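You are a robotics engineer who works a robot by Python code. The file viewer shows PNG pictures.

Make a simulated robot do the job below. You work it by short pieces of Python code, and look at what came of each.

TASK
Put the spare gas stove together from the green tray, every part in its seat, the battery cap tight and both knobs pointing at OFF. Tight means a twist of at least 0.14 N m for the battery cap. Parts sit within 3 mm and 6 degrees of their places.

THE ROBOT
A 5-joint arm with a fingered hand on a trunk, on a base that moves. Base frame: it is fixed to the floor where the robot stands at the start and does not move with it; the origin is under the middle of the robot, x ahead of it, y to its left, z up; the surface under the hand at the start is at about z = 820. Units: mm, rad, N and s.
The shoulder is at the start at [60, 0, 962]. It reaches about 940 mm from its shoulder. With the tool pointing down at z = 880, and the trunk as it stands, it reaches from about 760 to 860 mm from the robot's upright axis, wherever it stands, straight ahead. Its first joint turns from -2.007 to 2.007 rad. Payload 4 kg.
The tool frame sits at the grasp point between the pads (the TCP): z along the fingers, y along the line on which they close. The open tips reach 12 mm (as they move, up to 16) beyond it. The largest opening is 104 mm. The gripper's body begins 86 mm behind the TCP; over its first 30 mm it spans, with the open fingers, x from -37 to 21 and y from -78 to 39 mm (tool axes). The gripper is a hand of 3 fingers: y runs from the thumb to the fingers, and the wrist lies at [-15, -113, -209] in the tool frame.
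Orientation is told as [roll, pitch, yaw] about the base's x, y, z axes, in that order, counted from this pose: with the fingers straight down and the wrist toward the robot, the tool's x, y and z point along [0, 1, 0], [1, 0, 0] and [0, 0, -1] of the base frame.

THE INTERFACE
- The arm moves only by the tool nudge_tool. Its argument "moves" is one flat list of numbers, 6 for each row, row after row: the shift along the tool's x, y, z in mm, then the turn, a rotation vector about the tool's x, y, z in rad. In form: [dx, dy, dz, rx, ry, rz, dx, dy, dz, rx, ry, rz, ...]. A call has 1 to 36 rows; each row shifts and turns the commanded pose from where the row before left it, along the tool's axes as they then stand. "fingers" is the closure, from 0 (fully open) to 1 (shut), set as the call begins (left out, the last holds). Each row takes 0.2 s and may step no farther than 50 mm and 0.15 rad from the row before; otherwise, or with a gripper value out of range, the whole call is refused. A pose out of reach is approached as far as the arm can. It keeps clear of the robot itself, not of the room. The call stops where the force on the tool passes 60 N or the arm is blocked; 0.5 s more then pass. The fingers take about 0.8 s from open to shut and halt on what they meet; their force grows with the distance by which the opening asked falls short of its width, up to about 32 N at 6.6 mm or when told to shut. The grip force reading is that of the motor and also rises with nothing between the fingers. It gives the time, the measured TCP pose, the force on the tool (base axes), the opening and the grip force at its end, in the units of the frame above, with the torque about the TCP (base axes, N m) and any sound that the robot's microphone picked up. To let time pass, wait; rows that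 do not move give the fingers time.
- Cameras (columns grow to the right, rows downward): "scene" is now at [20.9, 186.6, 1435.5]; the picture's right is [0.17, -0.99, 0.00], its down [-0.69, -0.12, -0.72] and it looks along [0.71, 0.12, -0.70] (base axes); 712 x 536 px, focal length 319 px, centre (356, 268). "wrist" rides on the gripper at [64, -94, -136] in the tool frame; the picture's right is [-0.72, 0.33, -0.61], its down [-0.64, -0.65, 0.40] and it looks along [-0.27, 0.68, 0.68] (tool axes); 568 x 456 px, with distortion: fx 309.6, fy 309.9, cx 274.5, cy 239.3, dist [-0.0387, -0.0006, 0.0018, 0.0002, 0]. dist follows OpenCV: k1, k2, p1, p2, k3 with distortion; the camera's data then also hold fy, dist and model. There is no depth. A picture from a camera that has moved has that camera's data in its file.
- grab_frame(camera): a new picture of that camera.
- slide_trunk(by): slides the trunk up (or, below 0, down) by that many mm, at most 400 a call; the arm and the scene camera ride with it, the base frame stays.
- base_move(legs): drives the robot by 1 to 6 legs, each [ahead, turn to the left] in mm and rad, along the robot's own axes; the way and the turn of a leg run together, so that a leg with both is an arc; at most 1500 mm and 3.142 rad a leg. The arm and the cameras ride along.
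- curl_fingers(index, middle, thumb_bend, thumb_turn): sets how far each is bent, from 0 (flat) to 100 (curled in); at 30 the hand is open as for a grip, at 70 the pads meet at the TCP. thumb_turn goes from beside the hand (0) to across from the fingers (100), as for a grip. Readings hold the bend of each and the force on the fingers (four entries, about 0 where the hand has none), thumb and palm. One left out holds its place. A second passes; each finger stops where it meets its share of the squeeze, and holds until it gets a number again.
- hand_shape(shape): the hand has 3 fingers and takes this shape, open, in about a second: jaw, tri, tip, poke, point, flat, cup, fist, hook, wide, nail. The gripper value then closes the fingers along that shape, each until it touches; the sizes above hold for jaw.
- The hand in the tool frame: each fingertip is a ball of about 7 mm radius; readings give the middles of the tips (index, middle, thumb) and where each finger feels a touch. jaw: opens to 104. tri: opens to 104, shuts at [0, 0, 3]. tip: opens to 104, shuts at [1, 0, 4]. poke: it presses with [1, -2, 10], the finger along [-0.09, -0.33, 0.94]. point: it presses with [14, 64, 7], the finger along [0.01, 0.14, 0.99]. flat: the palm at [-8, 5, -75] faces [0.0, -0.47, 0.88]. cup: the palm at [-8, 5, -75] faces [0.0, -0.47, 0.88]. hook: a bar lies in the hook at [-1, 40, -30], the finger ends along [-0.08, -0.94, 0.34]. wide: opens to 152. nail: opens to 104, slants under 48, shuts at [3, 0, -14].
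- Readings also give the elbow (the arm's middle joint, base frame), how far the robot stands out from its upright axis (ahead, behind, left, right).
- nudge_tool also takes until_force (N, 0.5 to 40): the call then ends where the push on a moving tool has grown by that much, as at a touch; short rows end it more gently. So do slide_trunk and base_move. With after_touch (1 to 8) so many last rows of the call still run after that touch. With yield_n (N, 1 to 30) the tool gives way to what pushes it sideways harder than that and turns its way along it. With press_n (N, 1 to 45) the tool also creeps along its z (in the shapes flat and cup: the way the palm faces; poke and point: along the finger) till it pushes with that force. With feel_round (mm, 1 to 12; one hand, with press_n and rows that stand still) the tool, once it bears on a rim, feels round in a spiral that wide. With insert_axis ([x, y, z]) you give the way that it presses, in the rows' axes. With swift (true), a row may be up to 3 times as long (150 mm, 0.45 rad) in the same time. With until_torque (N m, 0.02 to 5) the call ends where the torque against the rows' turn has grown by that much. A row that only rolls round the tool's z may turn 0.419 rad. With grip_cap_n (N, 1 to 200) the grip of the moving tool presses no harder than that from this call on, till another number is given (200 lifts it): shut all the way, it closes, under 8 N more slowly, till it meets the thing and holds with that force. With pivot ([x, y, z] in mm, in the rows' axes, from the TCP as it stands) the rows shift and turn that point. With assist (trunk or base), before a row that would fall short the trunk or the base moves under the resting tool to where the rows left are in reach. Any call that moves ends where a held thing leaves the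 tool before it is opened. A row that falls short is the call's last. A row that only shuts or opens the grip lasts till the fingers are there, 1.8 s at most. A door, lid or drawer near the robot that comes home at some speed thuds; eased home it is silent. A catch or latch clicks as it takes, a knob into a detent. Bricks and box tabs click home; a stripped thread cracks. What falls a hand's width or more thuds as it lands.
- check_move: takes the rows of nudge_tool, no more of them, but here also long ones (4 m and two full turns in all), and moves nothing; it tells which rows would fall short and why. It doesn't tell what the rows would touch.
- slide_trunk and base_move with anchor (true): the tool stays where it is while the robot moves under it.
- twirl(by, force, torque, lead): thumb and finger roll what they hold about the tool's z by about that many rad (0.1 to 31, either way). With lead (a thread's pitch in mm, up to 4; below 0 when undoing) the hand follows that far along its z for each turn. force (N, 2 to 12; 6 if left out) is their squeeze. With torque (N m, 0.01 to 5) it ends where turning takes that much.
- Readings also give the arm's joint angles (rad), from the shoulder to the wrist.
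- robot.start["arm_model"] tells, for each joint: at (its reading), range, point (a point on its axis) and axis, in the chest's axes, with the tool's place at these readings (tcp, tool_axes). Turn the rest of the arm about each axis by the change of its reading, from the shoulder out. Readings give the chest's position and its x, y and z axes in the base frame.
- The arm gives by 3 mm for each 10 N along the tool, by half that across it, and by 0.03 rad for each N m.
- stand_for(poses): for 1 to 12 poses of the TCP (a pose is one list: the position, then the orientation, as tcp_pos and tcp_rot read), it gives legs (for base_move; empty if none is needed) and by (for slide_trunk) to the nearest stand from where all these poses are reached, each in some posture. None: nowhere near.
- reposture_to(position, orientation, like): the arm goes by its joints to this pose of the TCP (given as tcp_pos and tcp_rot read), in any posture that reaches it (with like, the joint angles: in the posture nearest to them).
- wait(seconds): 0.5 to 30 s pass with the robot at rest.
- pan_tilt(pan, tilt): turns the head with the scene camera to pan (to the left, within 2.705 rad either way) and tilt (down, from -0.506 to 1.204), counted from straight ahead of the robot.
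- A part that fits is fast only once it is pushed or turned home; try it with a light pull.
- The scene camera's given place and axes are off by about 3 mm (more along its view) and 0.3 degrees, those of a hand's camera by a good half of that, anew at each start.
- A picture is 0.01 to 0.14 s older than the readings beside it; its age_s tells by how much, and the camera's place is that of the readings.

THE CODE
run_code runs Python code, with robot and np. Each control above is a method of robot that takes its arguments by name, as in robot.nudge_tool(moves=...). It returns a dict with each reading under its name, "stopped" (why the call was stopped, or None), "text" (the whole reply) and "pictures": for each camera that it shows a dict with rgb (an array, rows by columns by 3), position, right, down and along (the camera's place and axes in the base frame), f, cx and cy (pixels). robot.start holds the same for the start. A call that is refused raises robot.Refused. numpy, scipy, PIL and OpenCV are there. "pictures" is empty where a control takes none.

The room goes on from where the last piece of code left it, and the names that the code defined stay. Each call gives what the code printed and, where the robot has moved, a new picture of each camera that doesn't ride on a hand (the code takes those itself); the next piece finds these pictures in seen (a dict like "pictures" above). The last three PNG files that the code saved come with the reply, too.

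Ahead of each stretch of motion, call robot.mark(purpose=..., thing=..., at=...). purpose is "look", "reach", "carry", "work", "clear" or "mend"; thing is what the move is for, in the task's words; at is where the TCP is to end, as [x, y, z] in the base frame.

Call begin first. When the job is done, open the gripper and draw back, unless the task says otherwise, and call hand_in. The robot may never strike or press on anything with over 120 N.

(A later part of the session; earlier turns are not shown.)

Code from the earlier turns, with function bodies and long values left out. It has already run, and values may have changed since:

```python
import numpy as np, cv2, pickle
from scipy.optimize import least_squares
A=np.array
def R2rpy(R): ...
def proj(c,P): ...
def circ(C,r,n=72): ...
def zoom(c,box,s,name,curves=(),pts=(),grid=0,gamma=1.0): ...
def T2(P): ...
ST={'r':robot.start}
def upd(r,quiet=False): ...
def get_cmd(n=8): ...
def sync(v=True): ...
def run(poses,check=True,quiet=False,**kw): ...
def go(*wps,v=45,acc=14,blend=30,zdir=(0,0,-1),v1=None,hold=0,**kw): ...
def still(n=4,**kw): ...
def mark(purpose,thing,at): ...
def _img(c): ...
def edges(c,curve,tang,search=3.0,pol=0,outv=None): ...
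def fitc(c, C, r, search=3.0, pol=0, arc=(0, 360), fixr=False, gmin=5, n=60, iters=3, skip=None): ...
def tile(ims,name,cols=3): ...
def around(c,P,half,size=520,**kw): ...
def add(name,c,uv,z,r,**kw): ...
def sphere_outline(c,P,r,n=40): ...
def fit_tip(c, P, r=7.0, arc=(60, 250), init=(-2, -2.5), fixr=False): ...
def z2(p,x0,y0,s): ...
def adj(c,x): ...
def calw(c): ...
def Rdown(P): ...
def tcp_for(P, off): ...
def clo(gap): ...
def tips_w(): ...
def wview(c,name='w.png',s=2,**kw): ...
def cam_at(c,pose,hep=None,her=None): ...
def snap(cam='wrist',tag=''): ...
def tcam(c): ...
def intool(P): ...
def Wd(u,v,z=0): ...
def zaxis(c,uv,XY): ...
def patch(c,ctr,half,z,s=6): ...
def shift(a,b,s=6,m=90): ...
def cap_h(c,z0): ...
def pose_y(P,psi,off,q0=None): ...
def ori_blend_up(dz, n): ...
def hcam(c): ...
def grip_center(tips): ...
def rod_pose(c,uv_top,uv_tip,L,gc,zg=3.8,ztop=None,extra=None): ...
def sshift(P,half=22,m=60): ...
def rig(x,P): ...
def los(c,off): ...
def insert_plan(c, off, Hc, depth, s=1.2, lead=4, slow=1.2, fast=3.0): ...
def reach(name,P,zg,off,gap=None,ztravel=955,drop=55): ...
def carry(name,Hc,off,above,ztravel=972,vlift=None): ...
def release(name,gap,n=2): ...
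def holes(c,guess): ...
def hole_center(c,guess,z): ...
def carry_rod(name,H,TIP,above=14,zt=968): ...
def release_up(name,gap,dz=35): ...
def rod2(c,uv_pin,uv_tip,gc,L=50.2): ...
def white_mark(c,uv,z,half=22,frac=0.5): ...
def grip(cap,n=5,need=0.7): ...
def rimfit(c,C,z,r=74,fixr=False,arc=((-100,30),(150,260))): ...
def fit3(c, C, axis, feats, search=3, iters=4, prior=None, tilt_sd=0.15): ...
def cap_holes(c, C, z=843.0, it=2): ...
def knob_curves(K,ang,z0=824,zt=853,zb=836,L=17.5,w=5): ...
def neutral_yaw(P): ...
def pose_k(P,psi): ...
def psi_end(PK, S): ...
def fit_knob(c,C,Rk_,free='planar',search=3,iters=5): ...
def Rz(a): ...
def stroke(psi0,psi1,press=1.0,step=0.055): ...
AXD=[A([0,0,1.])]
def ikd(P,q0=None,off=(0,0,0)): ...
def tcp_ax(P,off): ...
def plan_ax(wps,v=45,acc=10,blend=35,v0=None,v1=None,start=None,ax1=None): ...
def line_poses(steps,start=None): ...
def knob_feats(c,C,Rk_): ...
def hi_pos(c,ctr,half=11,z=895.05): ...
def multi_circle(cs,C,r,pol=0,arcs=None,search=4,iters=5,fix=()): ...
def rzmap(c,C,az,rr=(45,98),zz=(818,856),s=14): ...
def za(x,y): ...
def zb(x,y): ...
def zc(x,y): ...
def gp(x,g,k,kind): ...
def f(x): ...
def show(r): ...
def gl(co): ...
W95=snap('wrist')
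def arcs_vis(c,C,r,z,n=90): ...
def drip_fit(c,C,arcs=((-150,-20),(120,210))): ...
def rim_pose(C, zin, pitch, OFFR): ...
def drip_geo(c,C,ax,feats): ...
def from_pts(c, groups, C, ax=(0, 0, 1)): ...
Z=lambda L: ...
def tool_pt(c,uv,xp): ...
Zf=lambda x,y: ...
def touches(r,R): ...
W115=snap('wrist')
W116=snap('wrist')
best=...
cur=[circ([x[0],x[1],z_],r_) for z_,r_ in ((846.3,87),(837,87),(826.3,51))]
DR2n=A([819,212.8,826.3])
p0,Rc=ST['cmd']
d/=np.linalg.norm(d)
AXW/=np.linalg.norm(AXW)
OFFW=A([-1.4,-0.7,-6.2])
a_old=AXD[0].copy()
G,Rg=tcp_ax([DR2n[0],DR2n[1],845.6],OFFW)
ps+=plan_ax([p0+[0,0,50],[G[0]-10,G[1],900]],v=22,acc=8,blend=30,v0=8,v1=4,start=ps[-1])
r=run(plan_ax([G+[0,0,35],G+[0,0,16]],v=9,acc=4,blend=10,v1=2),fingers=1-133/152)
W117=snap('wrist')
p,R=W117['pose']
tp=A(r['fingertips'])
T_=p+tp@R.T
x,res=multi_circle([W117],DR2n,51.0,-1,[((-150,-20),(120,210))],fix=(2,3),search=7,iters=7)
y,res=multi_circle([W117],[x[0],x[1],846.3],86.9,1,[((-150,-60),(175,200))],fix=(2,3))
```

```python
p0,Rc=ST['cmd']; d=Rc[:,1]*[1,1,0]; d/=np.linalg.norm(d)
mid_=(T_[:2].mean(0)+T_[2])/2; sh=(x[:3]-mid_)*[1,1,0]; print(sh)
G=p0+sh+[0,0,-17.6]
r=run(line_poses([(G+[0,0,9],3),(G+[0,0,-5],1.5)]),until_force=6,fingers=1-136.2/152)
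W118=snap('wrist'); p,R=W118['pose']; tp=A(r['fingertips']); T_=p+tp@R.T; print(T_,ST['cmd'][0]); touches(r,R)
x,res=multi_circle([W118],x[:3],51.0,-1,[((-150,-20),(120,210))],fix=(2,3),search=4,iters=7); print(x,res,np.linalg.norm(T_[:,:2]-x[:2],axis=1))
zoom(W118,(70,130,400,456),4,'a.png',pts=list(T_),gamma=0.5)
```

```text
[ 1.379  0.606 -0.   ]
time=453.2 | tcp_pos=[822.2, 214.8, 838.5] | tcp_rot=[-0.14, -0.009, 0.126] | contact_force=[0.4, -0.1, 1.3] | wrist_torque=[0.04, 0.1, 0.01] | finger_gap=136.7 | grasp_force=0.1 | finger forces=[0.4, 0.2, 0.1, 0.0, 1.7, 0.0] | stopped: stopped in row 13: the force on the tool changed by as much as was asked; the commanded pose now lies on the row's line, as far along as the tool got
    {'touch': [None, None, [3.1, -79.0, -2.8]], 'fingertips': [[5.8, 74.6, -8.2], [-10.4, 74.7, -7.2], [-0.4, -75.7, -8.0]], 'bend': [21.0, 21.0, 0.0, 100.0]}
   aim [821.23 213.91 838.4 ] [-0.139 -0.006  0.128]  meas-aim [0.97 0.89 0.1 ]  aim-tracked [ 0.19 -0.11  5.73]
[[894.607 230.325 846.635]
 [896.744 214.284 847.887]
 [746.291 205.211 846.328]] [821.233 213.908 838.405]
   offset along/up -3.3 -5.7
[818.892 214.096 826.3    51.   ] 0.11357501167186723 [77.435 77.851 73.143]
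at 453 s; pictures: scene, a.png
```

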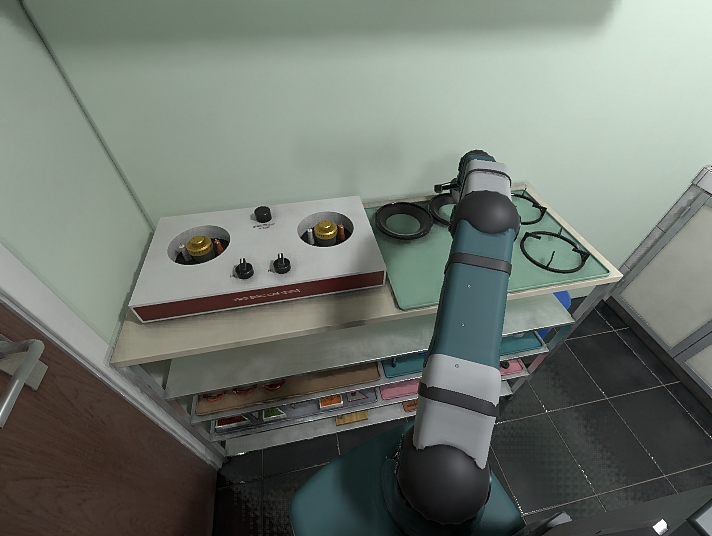

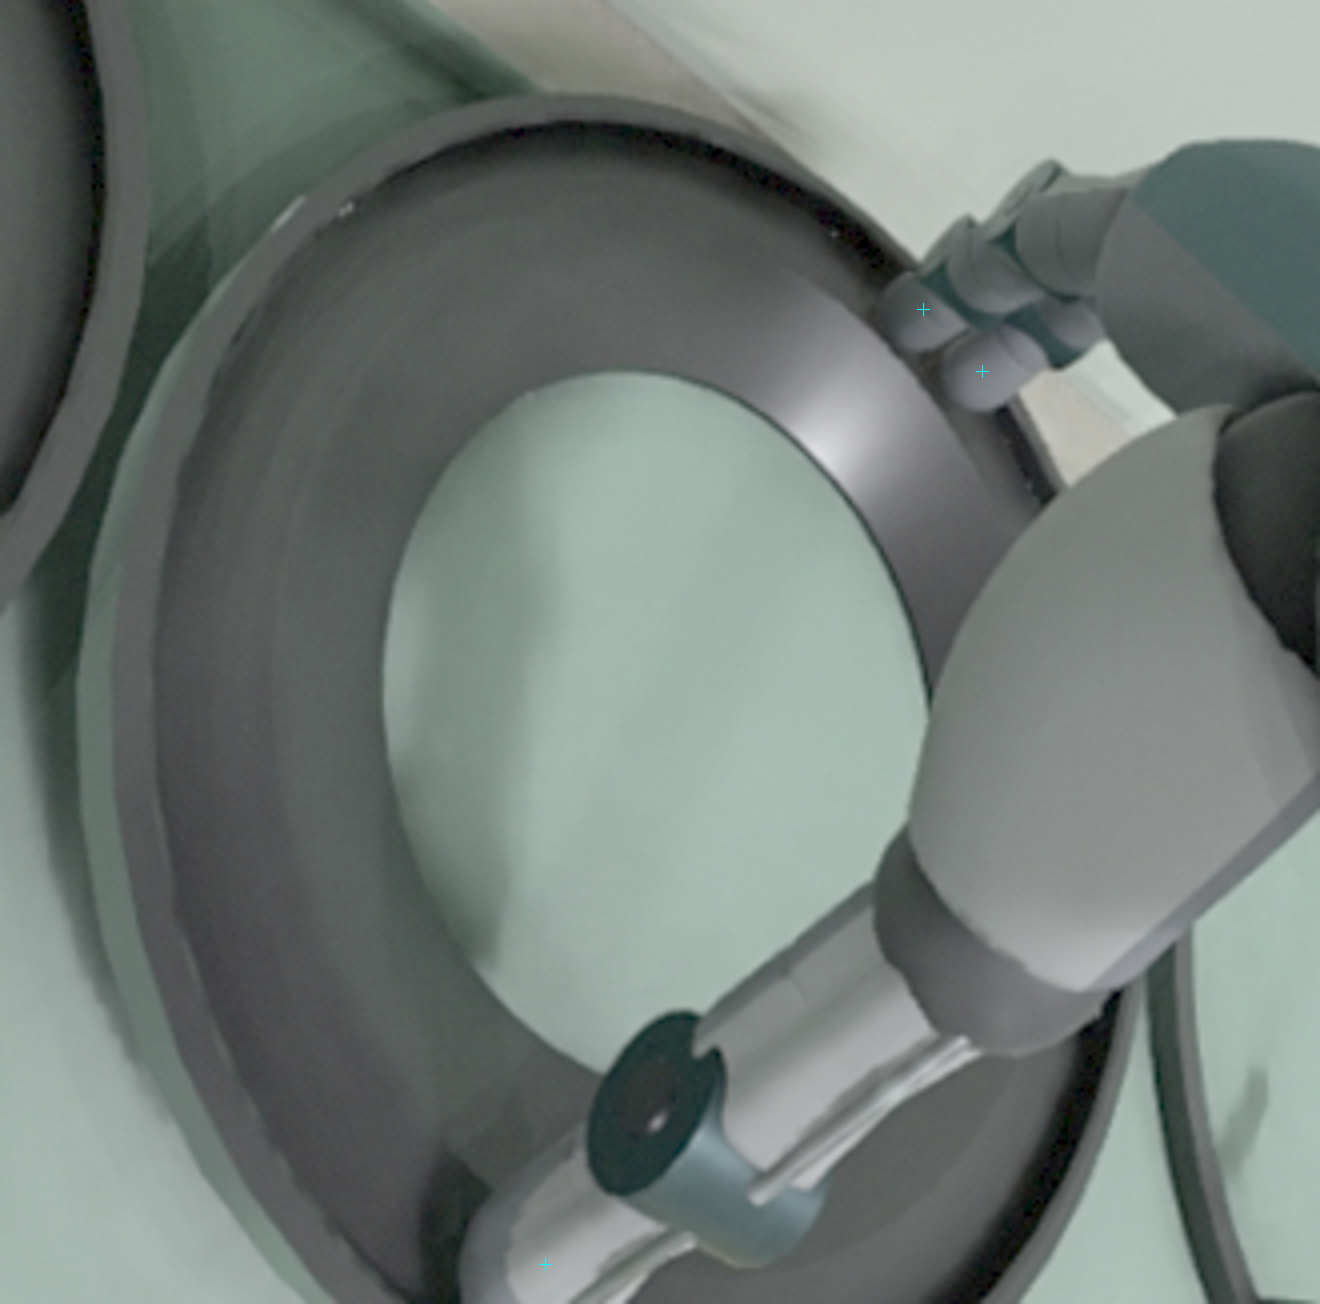

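```python
p0=ST['cmd'][0]
r=run(line_poses([(p0-[0,0,2.2],1.1)])); touches(r,R)
r=run(line_poses([(p0-[0,0,3.0],1.0)])*3,fingers=1-146/152)
W119=snap('wrist'); p,R=W119['pose']; tp=A(r['fingertips']); T_=p+tp@R.T; print(T_,ST['cmd'][0]); touches(r,R)
zoom(W119,(70,130,400,456),4,'a.png',pts=list(T_),gamma=0.5)
```

```text
time=454.1 | tcp_pos=[821.7, 215.0, 842.0] | tcp_rot=[-0.138, -0.009, 0.126] | contact_force=[2.6, 0.3, 9.6] | wrist_torque=[-0.03, 0.46, -0.03] | finger_gap=131.6 | grasp_force=4.1 | finger forces=[1.4, 0.0, 0.0, 0.0, 7.8, 0.0] | stopped: None
    {'touch': [[7.7, 72.1, 1.2], None, [2.2, -74.3, 1.0]], 'fingertips': [[6.1, 68.9, -4.9], [-10.5, 70.7, -5.4], [-1.0, -68.8, -3.3]], 'bend': [25.0, 24.0, 0.0, 100.0]}
   offset along/up 3.2 -6.2
   offset along/up -5.5 -4.7
time=456.2 | tcp_pos=[821.9, 214.6, 839.0] | tcp_rot=[-0.14, -0.009, 0.126] | contact_force=[-1.7, 0.6, 5.1] | wrist_torque=[-0.01, 0.34, 0.0] | finger_gap=144.8 | grasp_force=7.7 | finger forces=[0.8, 0.0, 0.1, 0.0, 4.9, 0.0] | stopped: None
    {'mean force': [-0.13, 0.23, 2.82], 'touch': [[8.1, 74.9, -2.9], None, [-1.4, -84.2, -7.3]], 'fingertips': [[6.4, 73.5, -8.9], [-11.3, 77.4, -9.4], [-1.4, -76.1, -8.6]], 'bend': [22.0, 20.0, 0.0, 100.0]}
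[[892.297 230.895 847.189]
 [898.338 214.055 850.13 ]
 [744.851 204.422 847.002]] [821.233 213.908 835.405]
   offset along/up 1.4 -6.2
   offset along/up -8.1 -1.3
at 456 s; pictures: scene, a.png
```

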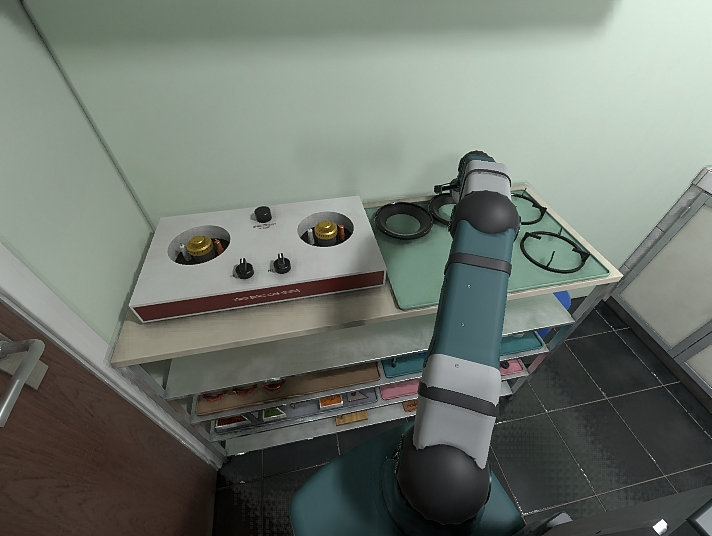

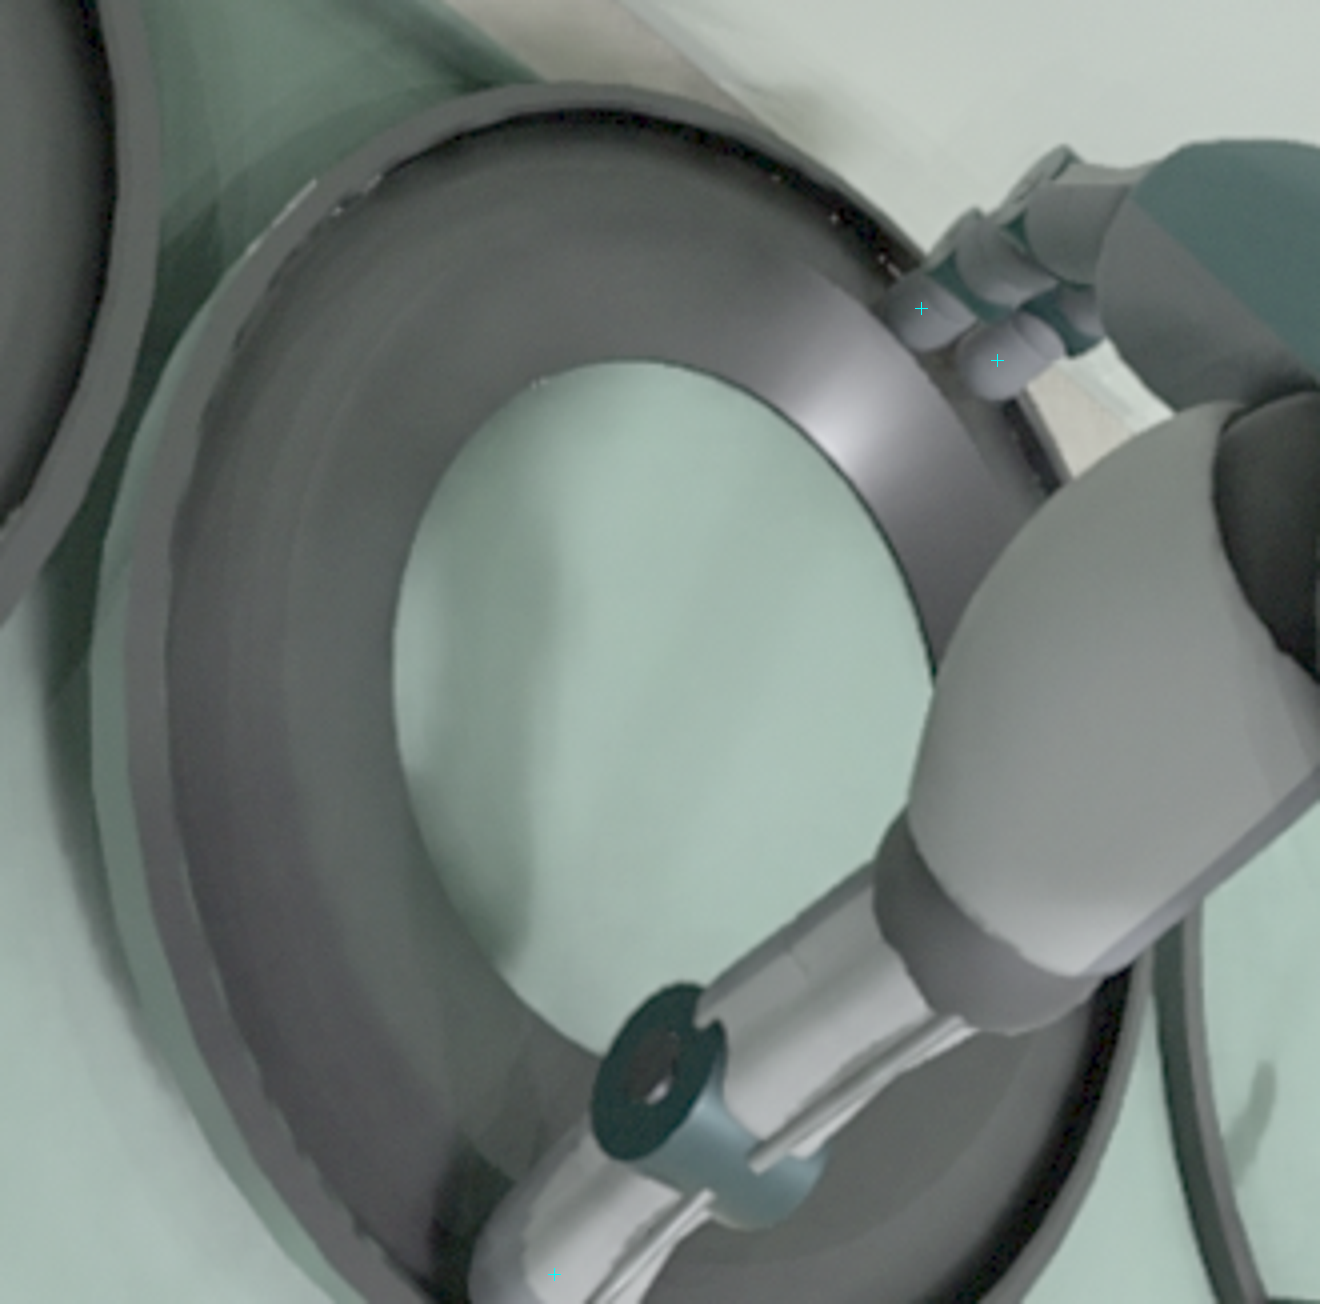

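```python
p0=ST['cmd'][0]
r=run(line_poses([(p0+[0,0,6],3),(p0+[0,0,20],7)]))
r=robot.curl_fingers(index=5,middle=9,thumb_bend=36); upd(r); print(r['text'][:700])
W120=snap('wrist'); p,R=W120['pose']; tp=A(r['fingertips']); T_=p+tp@R.T; print(T_)
x,res=multi_circle([W120],x[:3],51.0,-1,[((-150,-20),(120,210))],fix=(2,3),search=5,iters=7); print(x,res)
wview(W120,'w.png',2,gamma=0.6,curves=[circ([x[0],x[1],846.3],87),circ([x[0],x[1],826.3],51)],pts=list(T_))
```

```text
time=457.4 | tcp_pos=[821.3, 213.0, 840.6] | tcp_rot=[-0.14, -0.009, 0.126] | contact_force=[-0.2, -0.3, 0.1] | wrist_torque=[-0.02, 0.0, -0.02] | finger_gap=146.2 | grasp_force=0.1 | finger forces=[0.0, 0.0, 0.0, 0.1, 0.1, 0.0] | stopped: stopped in row 4: the held thing left the tool; the commanded pose is now the measured one
    {'fingertips': [[6.3, 80.3, -12.1], [-11.2, 80.4, -9.8], [-0.3, -81.4, -13.6]], 'bend': [16.0, 18.0, 0.0, 100.0]}
   aim [820.97 213.43 841.45] [-0.139 -0.007  0.126]  meas-aim [ 0.33 -0.43 -0.85]  aim-tracked [ -0.26  -0.48 -13.96]
time=458.7 | tcp_pos=[821.8, 212.1, 842.1] | tcp_rot=[-0.14, -0.004, 0.127] | contact_force=[0.2, 1.4, 2.4] | wrist_torque=[-0.06, 0.07, -0.03] | finger_gap=137.6 | grasp_force=1.3 | finger forces=[0.0, 0.6, 0.1, 0.1, 2.0, 0.0] | stopped: None
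    {'mean force': [-0.25, 0.47, 1.0], 'touch': [None, [-6.8, 81.2, 2.8], [-11.3, -68.4, 2.8]], 'fingertips': [[9.5, 86.2, -14.7], [-11.1, 77.6, -2.8], [-11.4, -63.8, -2.0]], 'bend': [10.0, 20.0, 15.0, 100.0]}
time: 458.7
tcp_pos: [821.8, 212.1, 842.1]
tcp_rot: [-0.14, -0.004, 0.127]
contact_force: [0.2, 1.4, 2.4]
mean force: [-0.25, 0.47, 1.0]
wrist_torque: [-0.06, 0.07, -0.03]
finger_gap: 137.6
grasp_force: 1.3
shape: fingers
bend: [10.0, 20.0, 15.0, 100.0]
finger forces: [0.0, 0.6, 0.1, 0.1, 2.0, 0.0]
fingertips: [[9.5, 86.2, -14.7], [-11.1, 77.6, -2.8], [-11.4, -63.8, -2.0]]
touch: [-, [-6.8, 81.2, 2.8], [-11.3, -68.4, 2.8]]
joint angles: [0.705, 0.939, 0.0, 0.967, 0.0, 0.572, -0.227]
elbow: [359.0, 231.2, 1130.8]
trunk travel left (down, up): [-475.0, 515.0]
robot x, y, heading: [15.3, 212.2, 0.648]
stands out: [733.0, 286.0, 326.0, 546.0]
chest position: [15.1, 211.1, 962.1]
chest axes: [[0.
[[904.839 235.327 855.714]
 [899.114 212.383 846.73 ]
 [758.879 194.328 845.099]]
[820.631 214.511 826.299  50.999] 0.18234565733308084
at 459 s; pictures: scene, w.png
```

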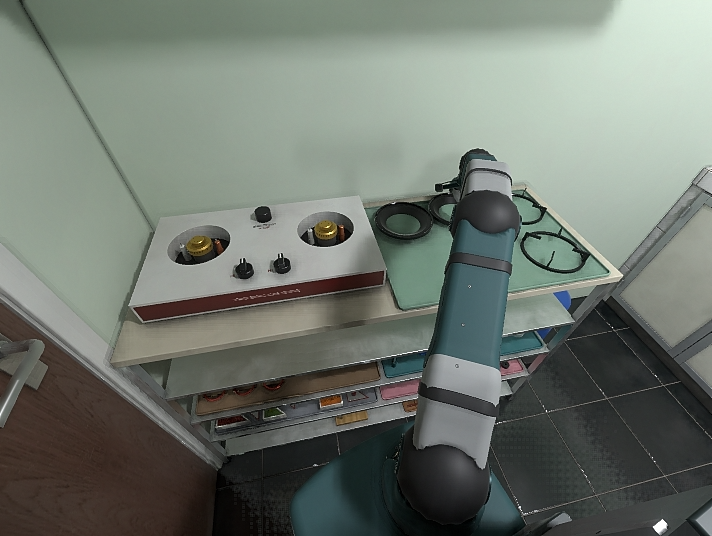

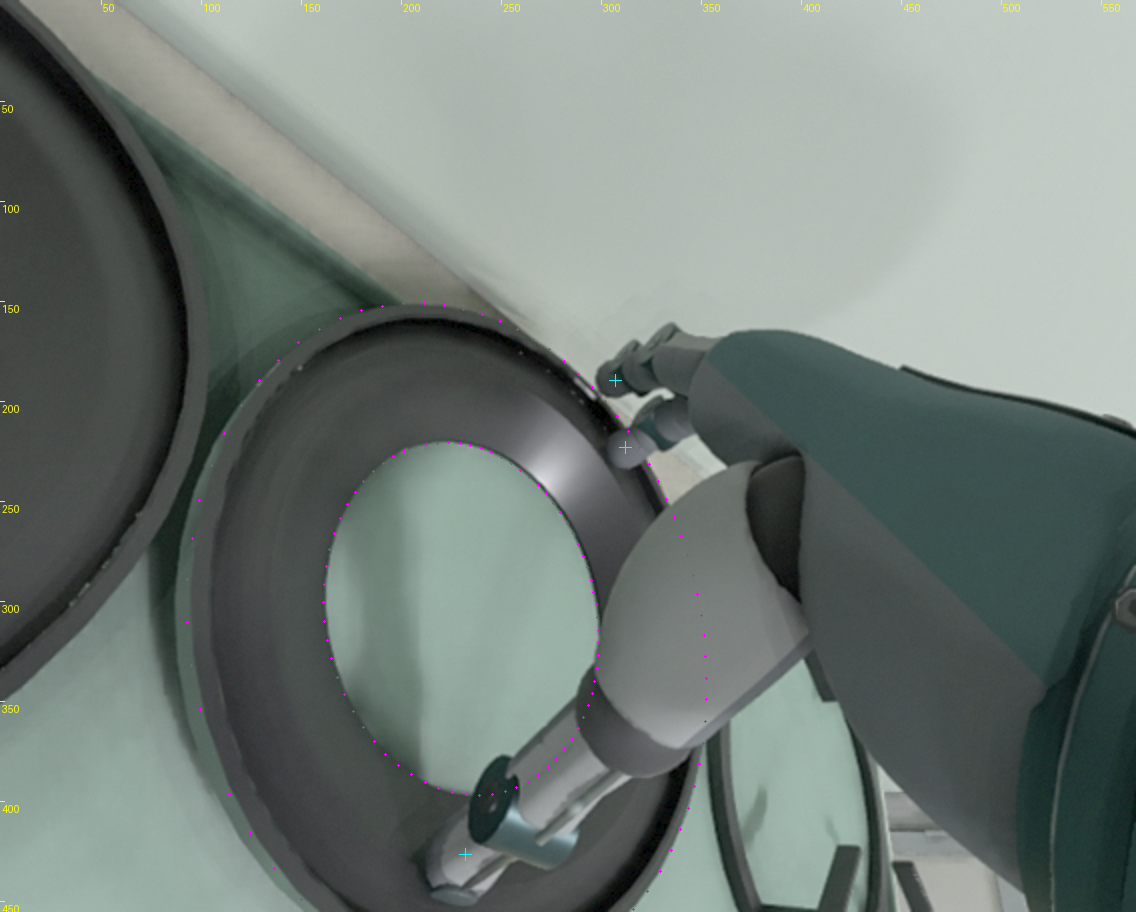

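```python
p0=ST['cmd'][0]; tgt=p0+[0,0,22]
r=run(line_poses([(p0+[0,0,6],3),(tgt,8)]))
if r['stopped']: r=run(line_poses([(tgt,8)]))
r=robot.curl_fingers(index=5,middle=9,thumb_bend=36); upd(r)
W121=snap('wrist'); p,R=W121['pose']; tp=A(r['fingertips']); T_=p+tp@R.T; print(T_)
x,res=multi_circle([W121],x[:3],51.0,-1,[((-150,-20),(120,210))],fix=(2,3),search=5,iters=7); print(x,res)
wview(W121,'w.png',2,gamma=0.6,curves=[circ([x[0],x[1],846.3],87),circ([x[0],x[1],826.3],51)],pts=list(T_))
```

```text
time=459.7 | tcp_pos=[820.6, 212.0, 845.2] | tcp_rot=[-0.14, -0.009, 0.127] | contact_force=[0.9, 0.0, 1.2] | wrist_torque=[0.02, -0.02, -0.02] | finger_gap=142.4 | grasp_force=0.0 | finger forces=[0.0, 0.0, 0.0, 0.1, 0.1, 0.0] | stopped: stopped in row 3: the held thing left the tool; the commanded pose is now the measured one
    {'fingertips': [[10.1, 91.5, -19.6], [-11.0, 86.4, -5.1], [-17.4, -62.9, -2.0]], 'bend': [3.0, 14.0, 18.0, 100.0]}
   aim [820.83 213.32 845.57] [-0.139 -0.008  0.125]  meas-aim [-0.23 -1.32 -0.37]  aim-tracked [ -0.14  -0.11 -17.88]
time=460.7 | tcp_pos=[821.5, 213.1, 863.5] | tcp_rot=[-0.14, -0.009, 0.127] | contact_force=[0.4, -0.2, 0.4] | wrist_torque=[0.0, 0.03, 0.01] | finger_gap=143.2 | grasp_force=0.0 | finger forces=[0.1, 0.1, 0.0, 0.0, 0.0, 0.0] | stopped: None
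    {'fingertips': [[10.9, 93.1, -21.1], [-10.6, 94.0, -9.7], [-16.8, -60.7, -1.3]], 'bend': [2.0, 9.0, 26.0, 100.0]}
time=461.9 | tcp_pos=[821.5, 213.1, 863.4] | tcp_rot=[-0.14, -0.009, 0.127] | contact_force=[0.2, -0.1, 0.2] | wrist_torque=[0.03, 0.0, 0.04] | finger_gap=134.9 | grasp_force=0.1 | finger forces=[0.0, 0.1, 0.1, 0.0, 0.0, 0.0] | stopped: None
    {'mean force': [-0.13, -0.08, 0.22], 'fingertips': [[10.3, 92.3, -18.6], [-10.6, 94.0, -9.7], [-17.6, -54.8, -0.3]], 'bend': [4.0, 9.0, 32.0, 100.0]}
[[910.627 237.864 880.831]
 [915.124 216.33  874.919]
 [768.616 189.372 865.558]]
[822.517 213.262 826.299  50.999] 0.13960731025667356
at 462 s; pictures: scene, w.png
```

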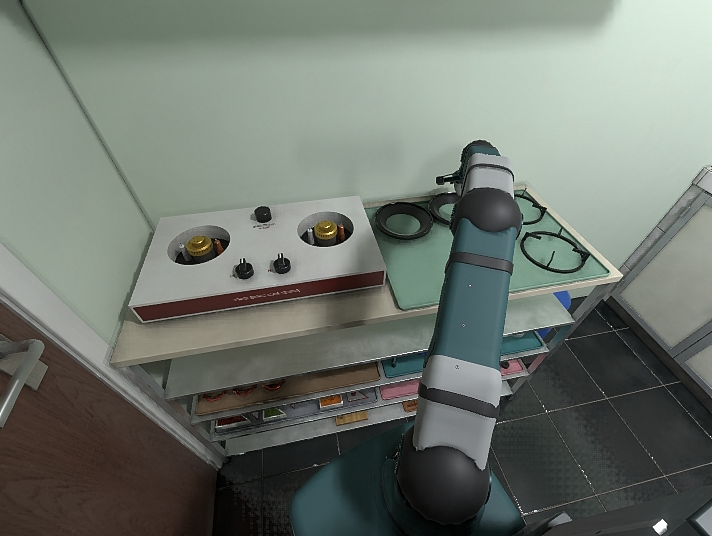

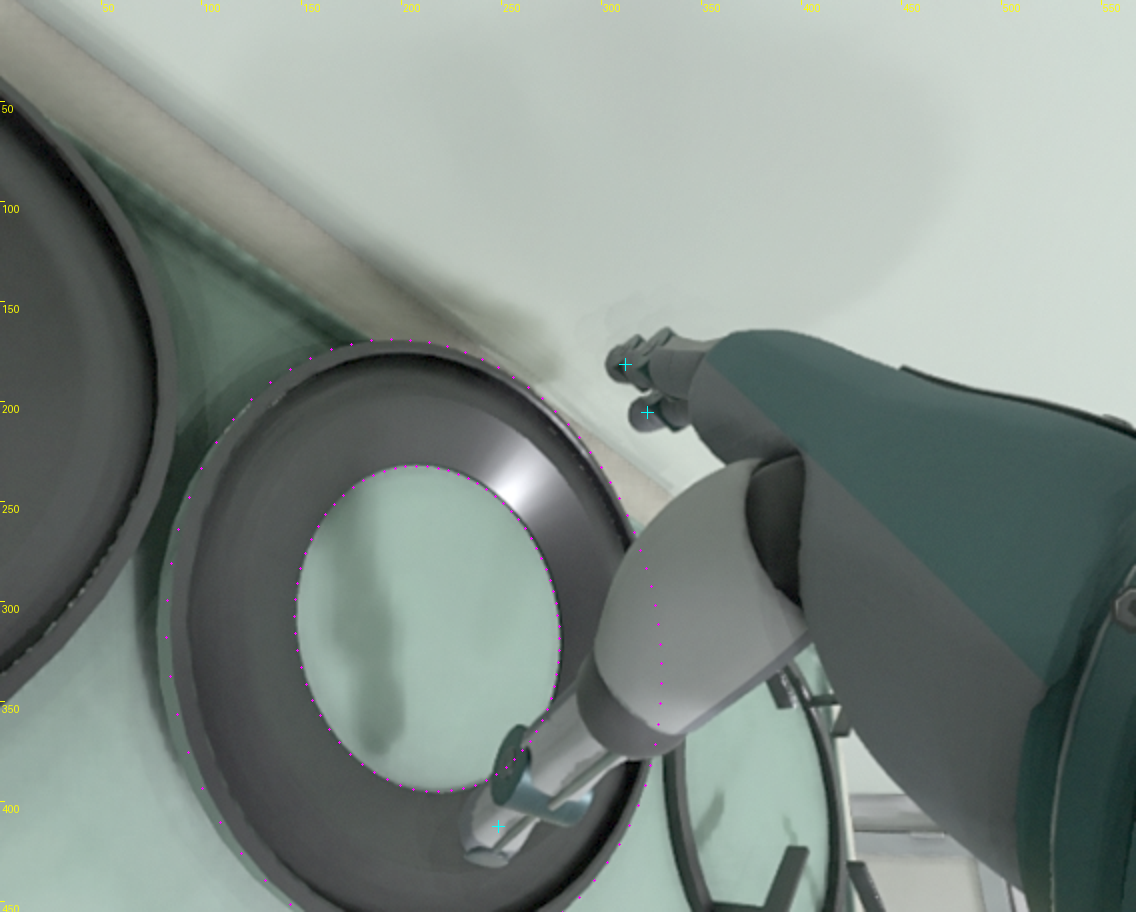

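```python
def tip_plane(tp):
    I_,M_,T0=A(tp,float); n=np.cross(I_-M_,M_-T0); n/=np.linalg.norm(n); n*=np.sign(n[2]); F_=(I_+M_)/2
    return n,F_,T0,np.linalg.norm(I_-T0),np.linalg.norm(M_-T0)
tp=A([[10.3,91.6,-19.0],[-10.7,93.8,-9.4],[-17.4,-53,-0.2]])
n,F_,T0,dI,dM=tip_plane(tp); print(n,dI,dM)
e=(T0-F_)/np.linalg.norm(T0-F_); OFFS=F_+e*74.9; print(OFFS)
DR2n=x[:3].copy(); dp=W121['pose'][0]-ST['cmd'][0]
AXD[0]=n; AXS=n.copy(); G,Rg=tcp_ax([DR2n[0]-dp[0]-1,DR2n[1]-dp[1],857.5],OFFS); print(G,R2rpy(Rg))
ps=plan_ax([G+[0,0,4],G],v=4,acc=2,blend=3,v1=1.5); print(len(ps),[ (p_+tp@R_.T)[:,2].round(0) for p_,R_ in ps])
r=run(ps)
W122=snap('wrist'); p,R=W122['pose']; tp=A(r['fingertips']); T_=p+tp@R.T; print(T_)
x,res=multi_circle([W122],x[:3],51.0,-1,[((-150,-20),(120,210))],fix=(2,3),search=5,iters=7); print(x,res,np.linalg.norm(T_[:,:2]-x[:2],axis=1))
wview(W122,'w.png',2,gamma=0.6,curves=[circ([x[0],x[1],846.3],87),circ([x[0],x[1],826.3],51)],pts=list(T_))
```

```text
[0.419 0.038 0.907] 148.42469471081958 147.2405175215029
[-8.941 18.653 -7.085]
[802.479 208.735 848.032] [-0.432  0.038  0.49 ]
8 [array([880., 874., 865.]), array([877., 872., 865.]), array([874., 870., 864.]), array([871., 868., 863.]), array([868., 865., 862.]), array([865., 863., 861.]), array([861., 860., 859.]), array([858., 858., 857.])]
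time=464.1 | tcp_pos=[802.5, 208.5, 849.2] | tcp_rot=[-0.434, 0.036, 0.489] | contact_force=[0.3, 0.7, 0.3] | wrist_torque=[0.0, 0.02, 0.01] | finger_gap=134.9 | grasp_force=0.0 | finger forces=[0.0, 0.1, 0.0, 0.0, 0.0, 0.0] | stopped: None
    {'fingertips': [[11.1, 91.1, -18.0], [-10.6, 94.0, -9.7], [-15.8, -55.6, -0.6]], 'bend': [5.0, 9.0, 32.0, 100.0]}
[[874.495 266.842 856.639]
 [887.995 247.767 858.086]
 [759.83  169.898 857.702]]
[821.191 213.67  826.299  51.   ] 0.06668815020631644 [75.29  75.003 75.373]
at 464 s; pictures: scene, w.png
```

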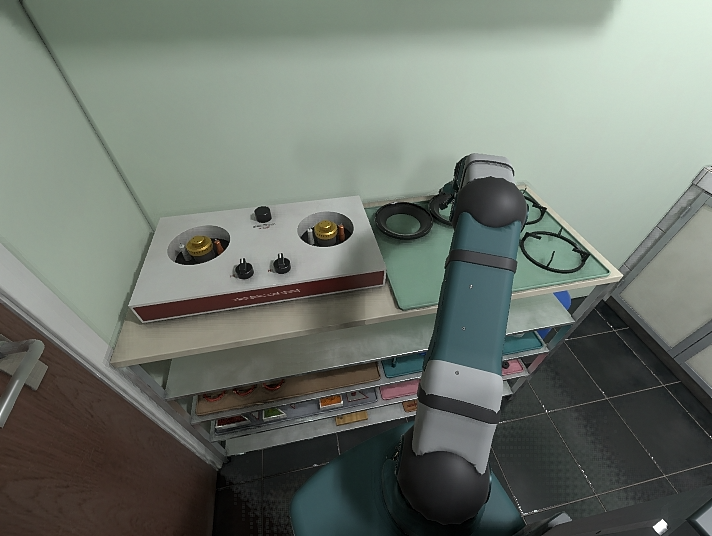

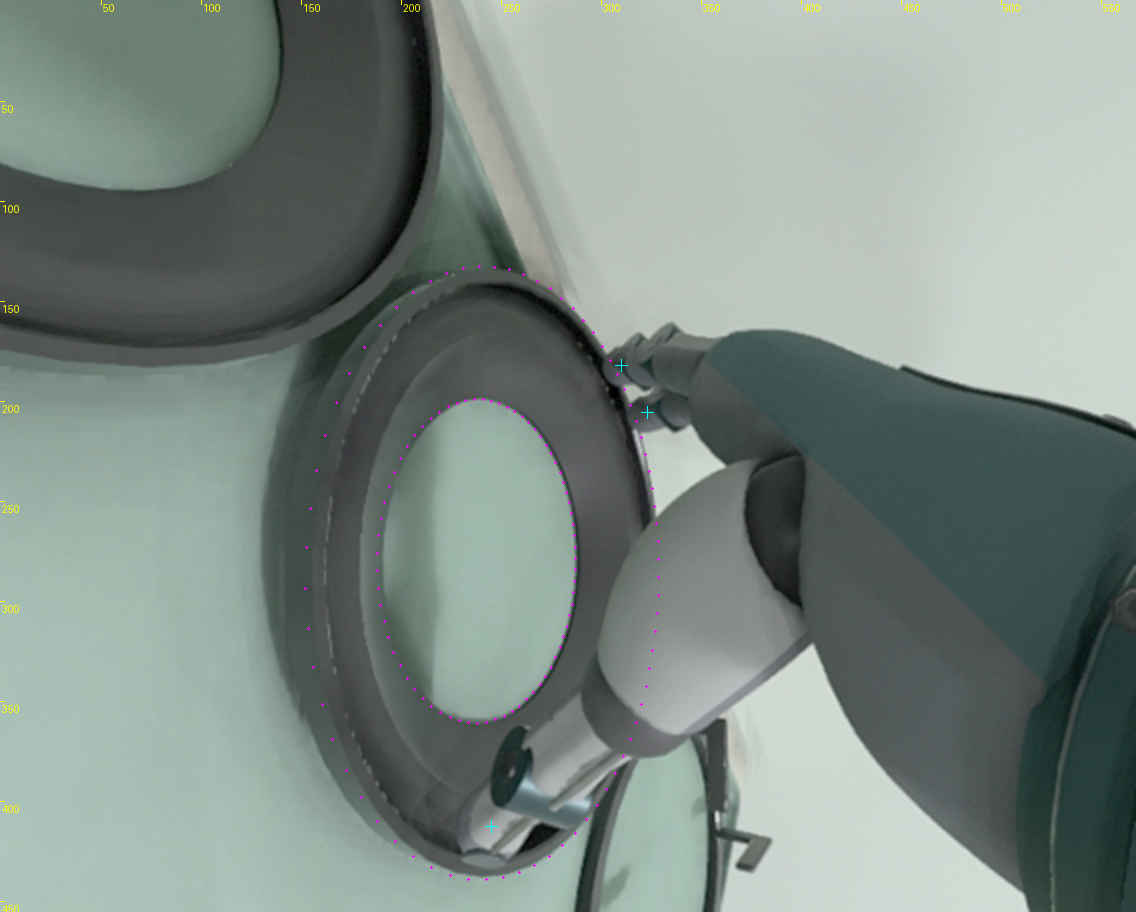

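```python
DFEAT=[(-1.6,51.3,(110,250),-1),(0.6,51.3,(-60,60),-1),(20.0,86.9,(120,240),1)]
def drip_c(c,C,feats=DFEAT,search=4,free=False,ax=(0,0,1),mask=None,iters=6,zfix=True):
    C=A(C,float).copy(); ax=A(ax,float); ax=ax/np.linalg.norm(ax); C0=C.copy(); ax0=ax.copy()
    def geo(C,ax):
        d=c['position']-C; e1=d-ax*(d@ax); e1/=np.linalg.norm(e1); e2=np.cross(ax,e1); out=[]
        for h,r_,arc,pol in feats:
            t=np.radians(np.arange(arc[0],arc[1],3.)); U=np.cos(t)[:,None]*e1+np.sin(t)[:,None]*e2
            out.append((C+h*ax+r_*U,-np.sin(t)[:,None]*e1+np.cos(t)[:,None]*e2,U,pol))
        return out
    for it in range(iters):
        E=[edges(c,P_,Tn,max(1.3,search/(1+it*0.7)),pol,U) for P_,Tn,U,pol in geo(C,ax)]
        OK=[(g>4)&(e[:,0]>2)&(e[:,1]>2)&(e[:,0]<565)&(e[:,1]<453)&(True if mask is None else ~mask[np.clip(e[:,1].astype(int),0,455),np.clip(e[:,0].astype(int),0,567)]) for e,n_,g in E]
        def un(v): a=ax+A([v[3],v[4],0]); return C+v[:3],a/np.linalg.norm(a)
        def f_(v):
            C2,a2=un(v); out=[((proj(c,P_[ok])-e[ok])*n_[ok]).sum(1) for (P_,_,_,_),(e,n_,g),ok in zip(geo(C2,a2),E,OK) if ok.any()]
            out.append((a2-ax0)[:2]*(3 if free else 3000)); out.append([(C2[2]-C0[2])*(30 if zfix else 0.05)]); return np.concatenate(out)
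        s_=least_squares(f_,np.zeros(5),loss='cauchy',f_scale=0.4,x_scale=[1,1,1,.02,.02]); C,ax=un(s_.x)
    return dict(C=C,ax=ax,tilt=np.degrees(ax[:2]),res=float(np.median(abs(s_.fun))),curves=[g[0] for g in geo(C,ax)])
HM=np.zeros((456,568),np.uint8); cv2.fillPoly(HM,[A([(298,168),(335,158),(380,160),(568,205),(568,456),(505,456),(420,335),(400,325),(350,375),(320,385),(295,418),(262,425),(245,437),(226,425),(232,395),(246,365),(290,335),(300,285),(335,250),(345,220),(310,220)],np.int32)],1); HM=HM>0
for zf in (True,False):
    f4=drip_c(W122,x[:3],mask=HM,zfix=zf); print(f4['C'],f4['res'],np.linalg.norm(T_[:,:2]-f4['C'][:2],axis=1))
f4=drip_c(W122,x[:3],mask=HM)
zoom(W122,(120,120,380,450),4,'a.png',pts=list(T_),gamma=0.5,curves=f4['curves']+[circ(f4['C']+[0,0,20],86.9),circ(f4['C']+[0,0,20],83.3)])
```

```text
[822.252 213.323 827.042] 0.07972624269290243 [74.79  74.22  76.041]
[822.231 213.331 827.061] 0.07877685589949154 [74.8   74.235 76.028]
at 464 s; pictures: a.png
```

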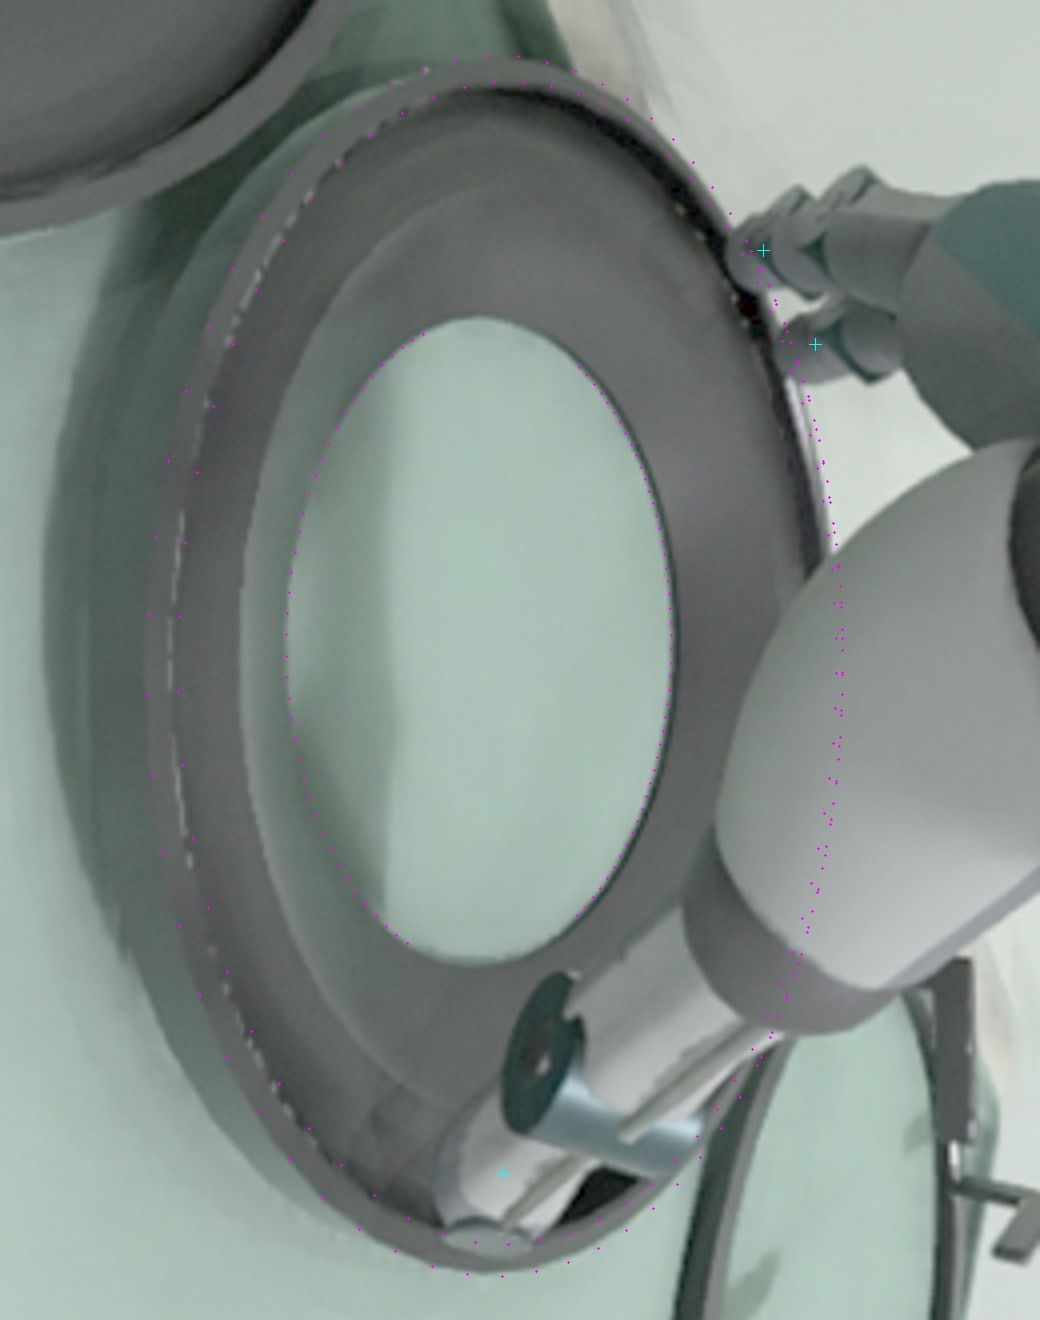

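```python
DR2n=f4['C'].copy()
r=robot.curl_fingers(thumb_bend=39); upd(r)
tp=A(r['fingertips']); p,R=W122['pose']; T_=p+tp@R.T; e=T_[:2].mean(0)-T_[2]; e[2]=0; e/=np.linalg.norm(e); print(np.linalg.norm(T_[:,:2]-DR2n[:2],axis=1),e)
mid_=T_[:2].mean(0); sh=(DR2n+e*74.6-mid_)*[1,1,0]; print(sh)
p0=ST['cmd'][0]; G=p0+sh-[0,0,T_[:,2].mean()-845.6]
r=run(line_poses([(G+[0,0,7],2.5),(G+[0,0,-4],1.4)]),until_force=4)
W123=snap('wrist'); p,R=W123['pose']; tp=A(r['fingertips']); T_=p+tp@R.T; print(T_,ST['cmd'][0]); touches(r,R)
f4=drip_c(W123,DR2n,mask=HM); print(f4['C'],f4['res'],np.linalg.norm(T_[:,:2]-f4['C'][:2],axis=1))
zoom(W123,(120,110,380,450),4,'a.png',pts=list(T_),gamma=0.5)
```

```text
time=465.4 | tcp_pos=[802.5, 208.7, 848.9] | tcp_rot=[-0.432, 0.037, 0.487] | contact_force=[0.0, 0.2, -0.1] | wrist_torque=[0.0, -0.02, 0.0] | finger_gap=136.8 | grasp_force=0.1 | finger forces=[0.0, 0.0, 0.1, 0.0, 0.0, 0.1] | stopped: None
    {'mean force': [-0.08, 0.03, -0.1], 'fingertips': [[11.1, 91.1, -18.0], [-10.6, 94.0, -9.7], [-17.1, -58.4, -1.9]], 'bend': [5.0, 9.0, 22.0, 100.0]}
[74.79 74.22 78.83] [0.811 0.586 0.   ]
[ 1.475 -0.292 -0.   ]
time=468.1 | tcp_pos=[804.0, 209.2, 836.8] | tcp_rot=[-0.433, 0.033, 0.486] | contact_force=[-0.6, -1.2, 2.8] | wrist_torque=[0.1, -0.16, -0.03] | finger_gap=136.6 | grasp_force=3.3 | finger forces=[3.2, 1.1, 0.0, 0.0, 2.8, 0.0] | stopped: stopped in row 11: the force on the tool changed by as much as was asked; the commanded pose now lies on the row's line, as far along as the tool got
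    {'touch': [[14.8, 97.4, -16.2], [-8.2, 95.4, -3.2], [-16.9, -63.0, 4.3]], 'fingertips': [[10.5, 92.0, -19.0], [-11.3, 95.4, -9.0], [-18.3, -55.9, -1.6]], 'bend': [5.0, 8.0, 32.0, 100.0]}
   aim [804.21 208.79 835.97] [-0.432  0.037  0.489]  meas-aim [-0.21  0.41  0.83]  aim-tracked [0.25 0.34 4.42]
[[877.724 268.272 846.104]
 [891.994 248.697 846.018]
 [762.841 169.245 847.6  ]] [804.207 208.786 835.966]
   offset along/up 5.2 -4.5
   offset along/up -0.2 -6.6
   offset along/up -7.3 -5.7
[823.065 213.459 827.04 ] 0.16365391092712342 [77.409 77.414 74.711]
at 468 s; pictures: scene, a.png
```

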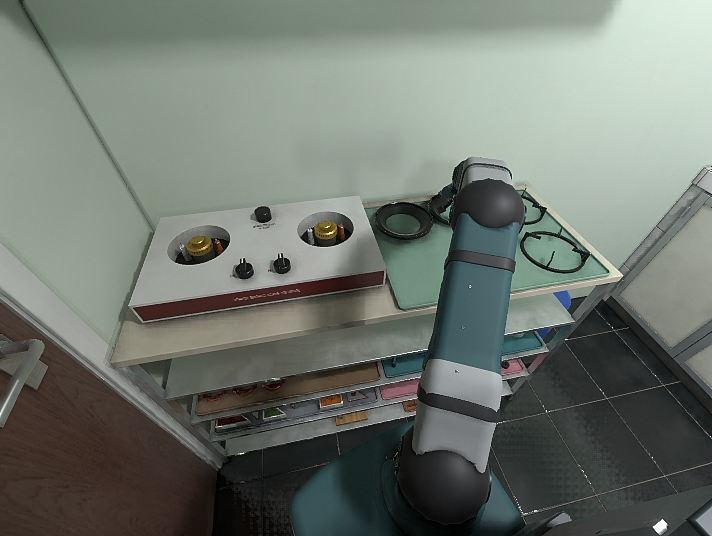

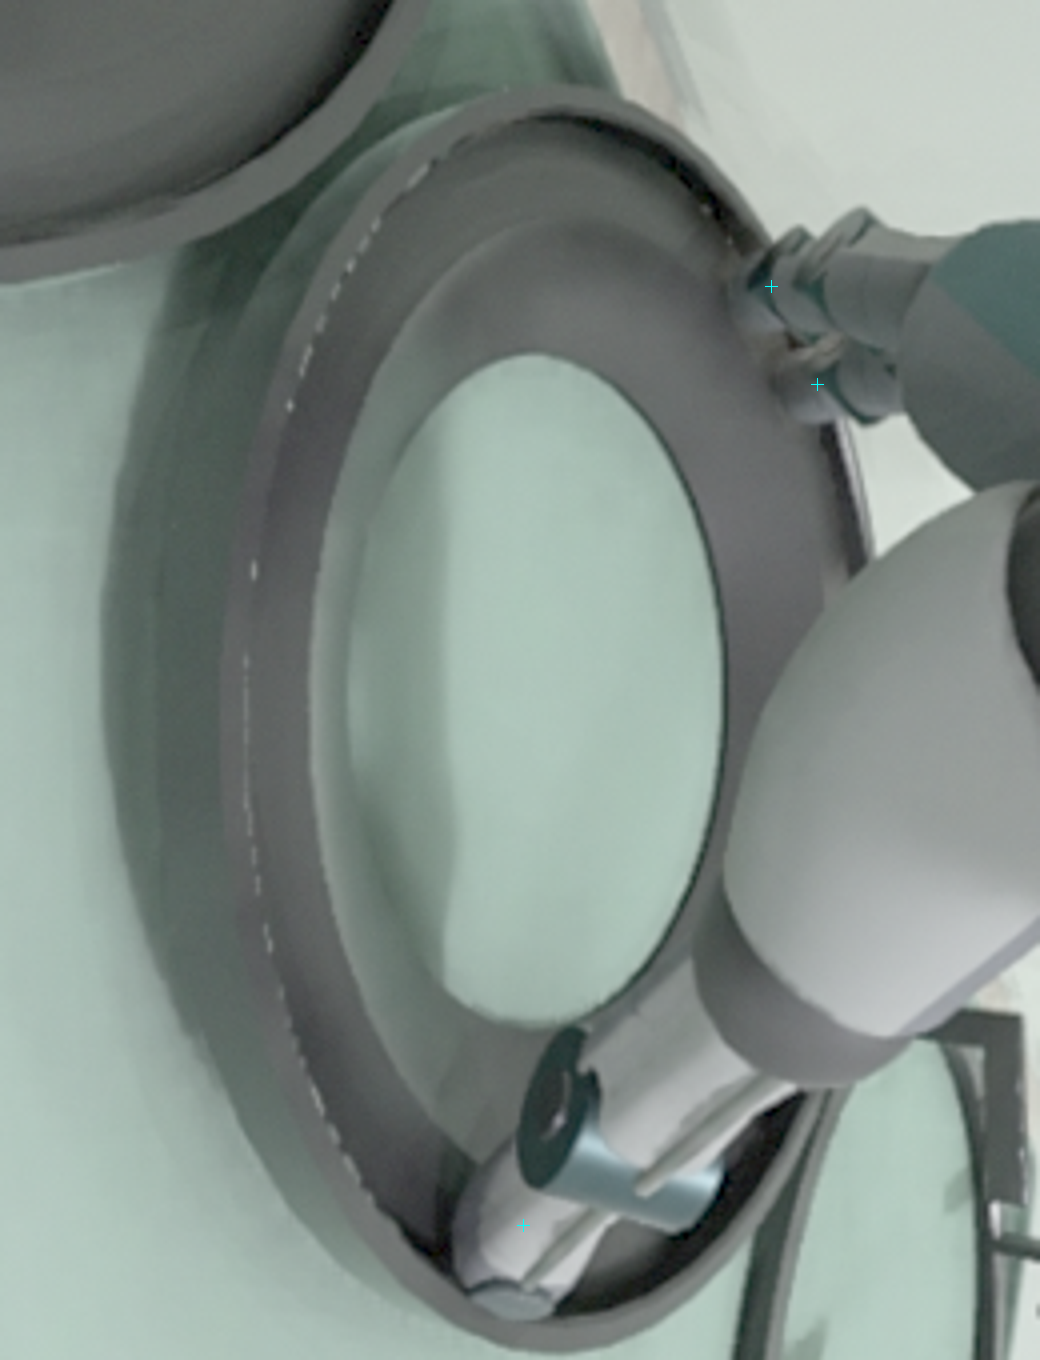

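```python
r=robot.curl_fingers(thumb_bend=24); upd(r)
W124=snap('wrist'); p,R=W124['pose']; tp=A(r['fingertips']); T_=p+tp@R.T; print(T_,ST['cmd'][0]); touches(r,R)
f4=drip_c(W124,DR2n,mask=HM,free=True,zfix=False); print(f4['C'],f4['tilt'],f4['res'],np.linalg.norm(T_[:,:2]-f4['C'][:2],axis=1))
zoom(W124,(120,110,380,450),4,'a.png',pts=list(T_),gamma=0.5)
```

```text
time=469.0 | tcp_pos=[804.8, 212.1, 838.1] | tcp_rot=[-0.434, 0.027, 0.486] | contact_force=[2.6, -0.2, 4.8] | wrist_torque=[0.18, -0.33, -0.03] | finger_gap=136.8 | grasp_force=9.8 | finger forces=[4.9, 5.7, 0.0, 0.0, 9.6, 0.1] | stopped: None
    {'mean force': [0.83, 0.33, 3.02], 'touch': [[12.4, 89.5, -11.2], [-16.6, 97.7, -2.1], [-17.3, -70.4, 0.8]], 'fingertips': [[10.4, 86.1, -14.0], [-11.6, 90.5, -5.6], [-18.8, -61.6, -4.0]], 'bend': [10.0, 11.0, 14.0, 100.0]}
[[873.365 264.98  844.154]
 [888.267 246.284 845.676]
 [757.234 168.912 851.402]] [804.207 208.786 835.966]
   offset along/up 3.3 -3.5
   offset along/up 7.2 -1.3
   offset along/up -8.9 -4.7
[820.698 211.33  826.618] [0.468 1.004] 0.10796769250625307 [75.181 76.075 76.334]
at 469 s; pictures: scene, a.png
```

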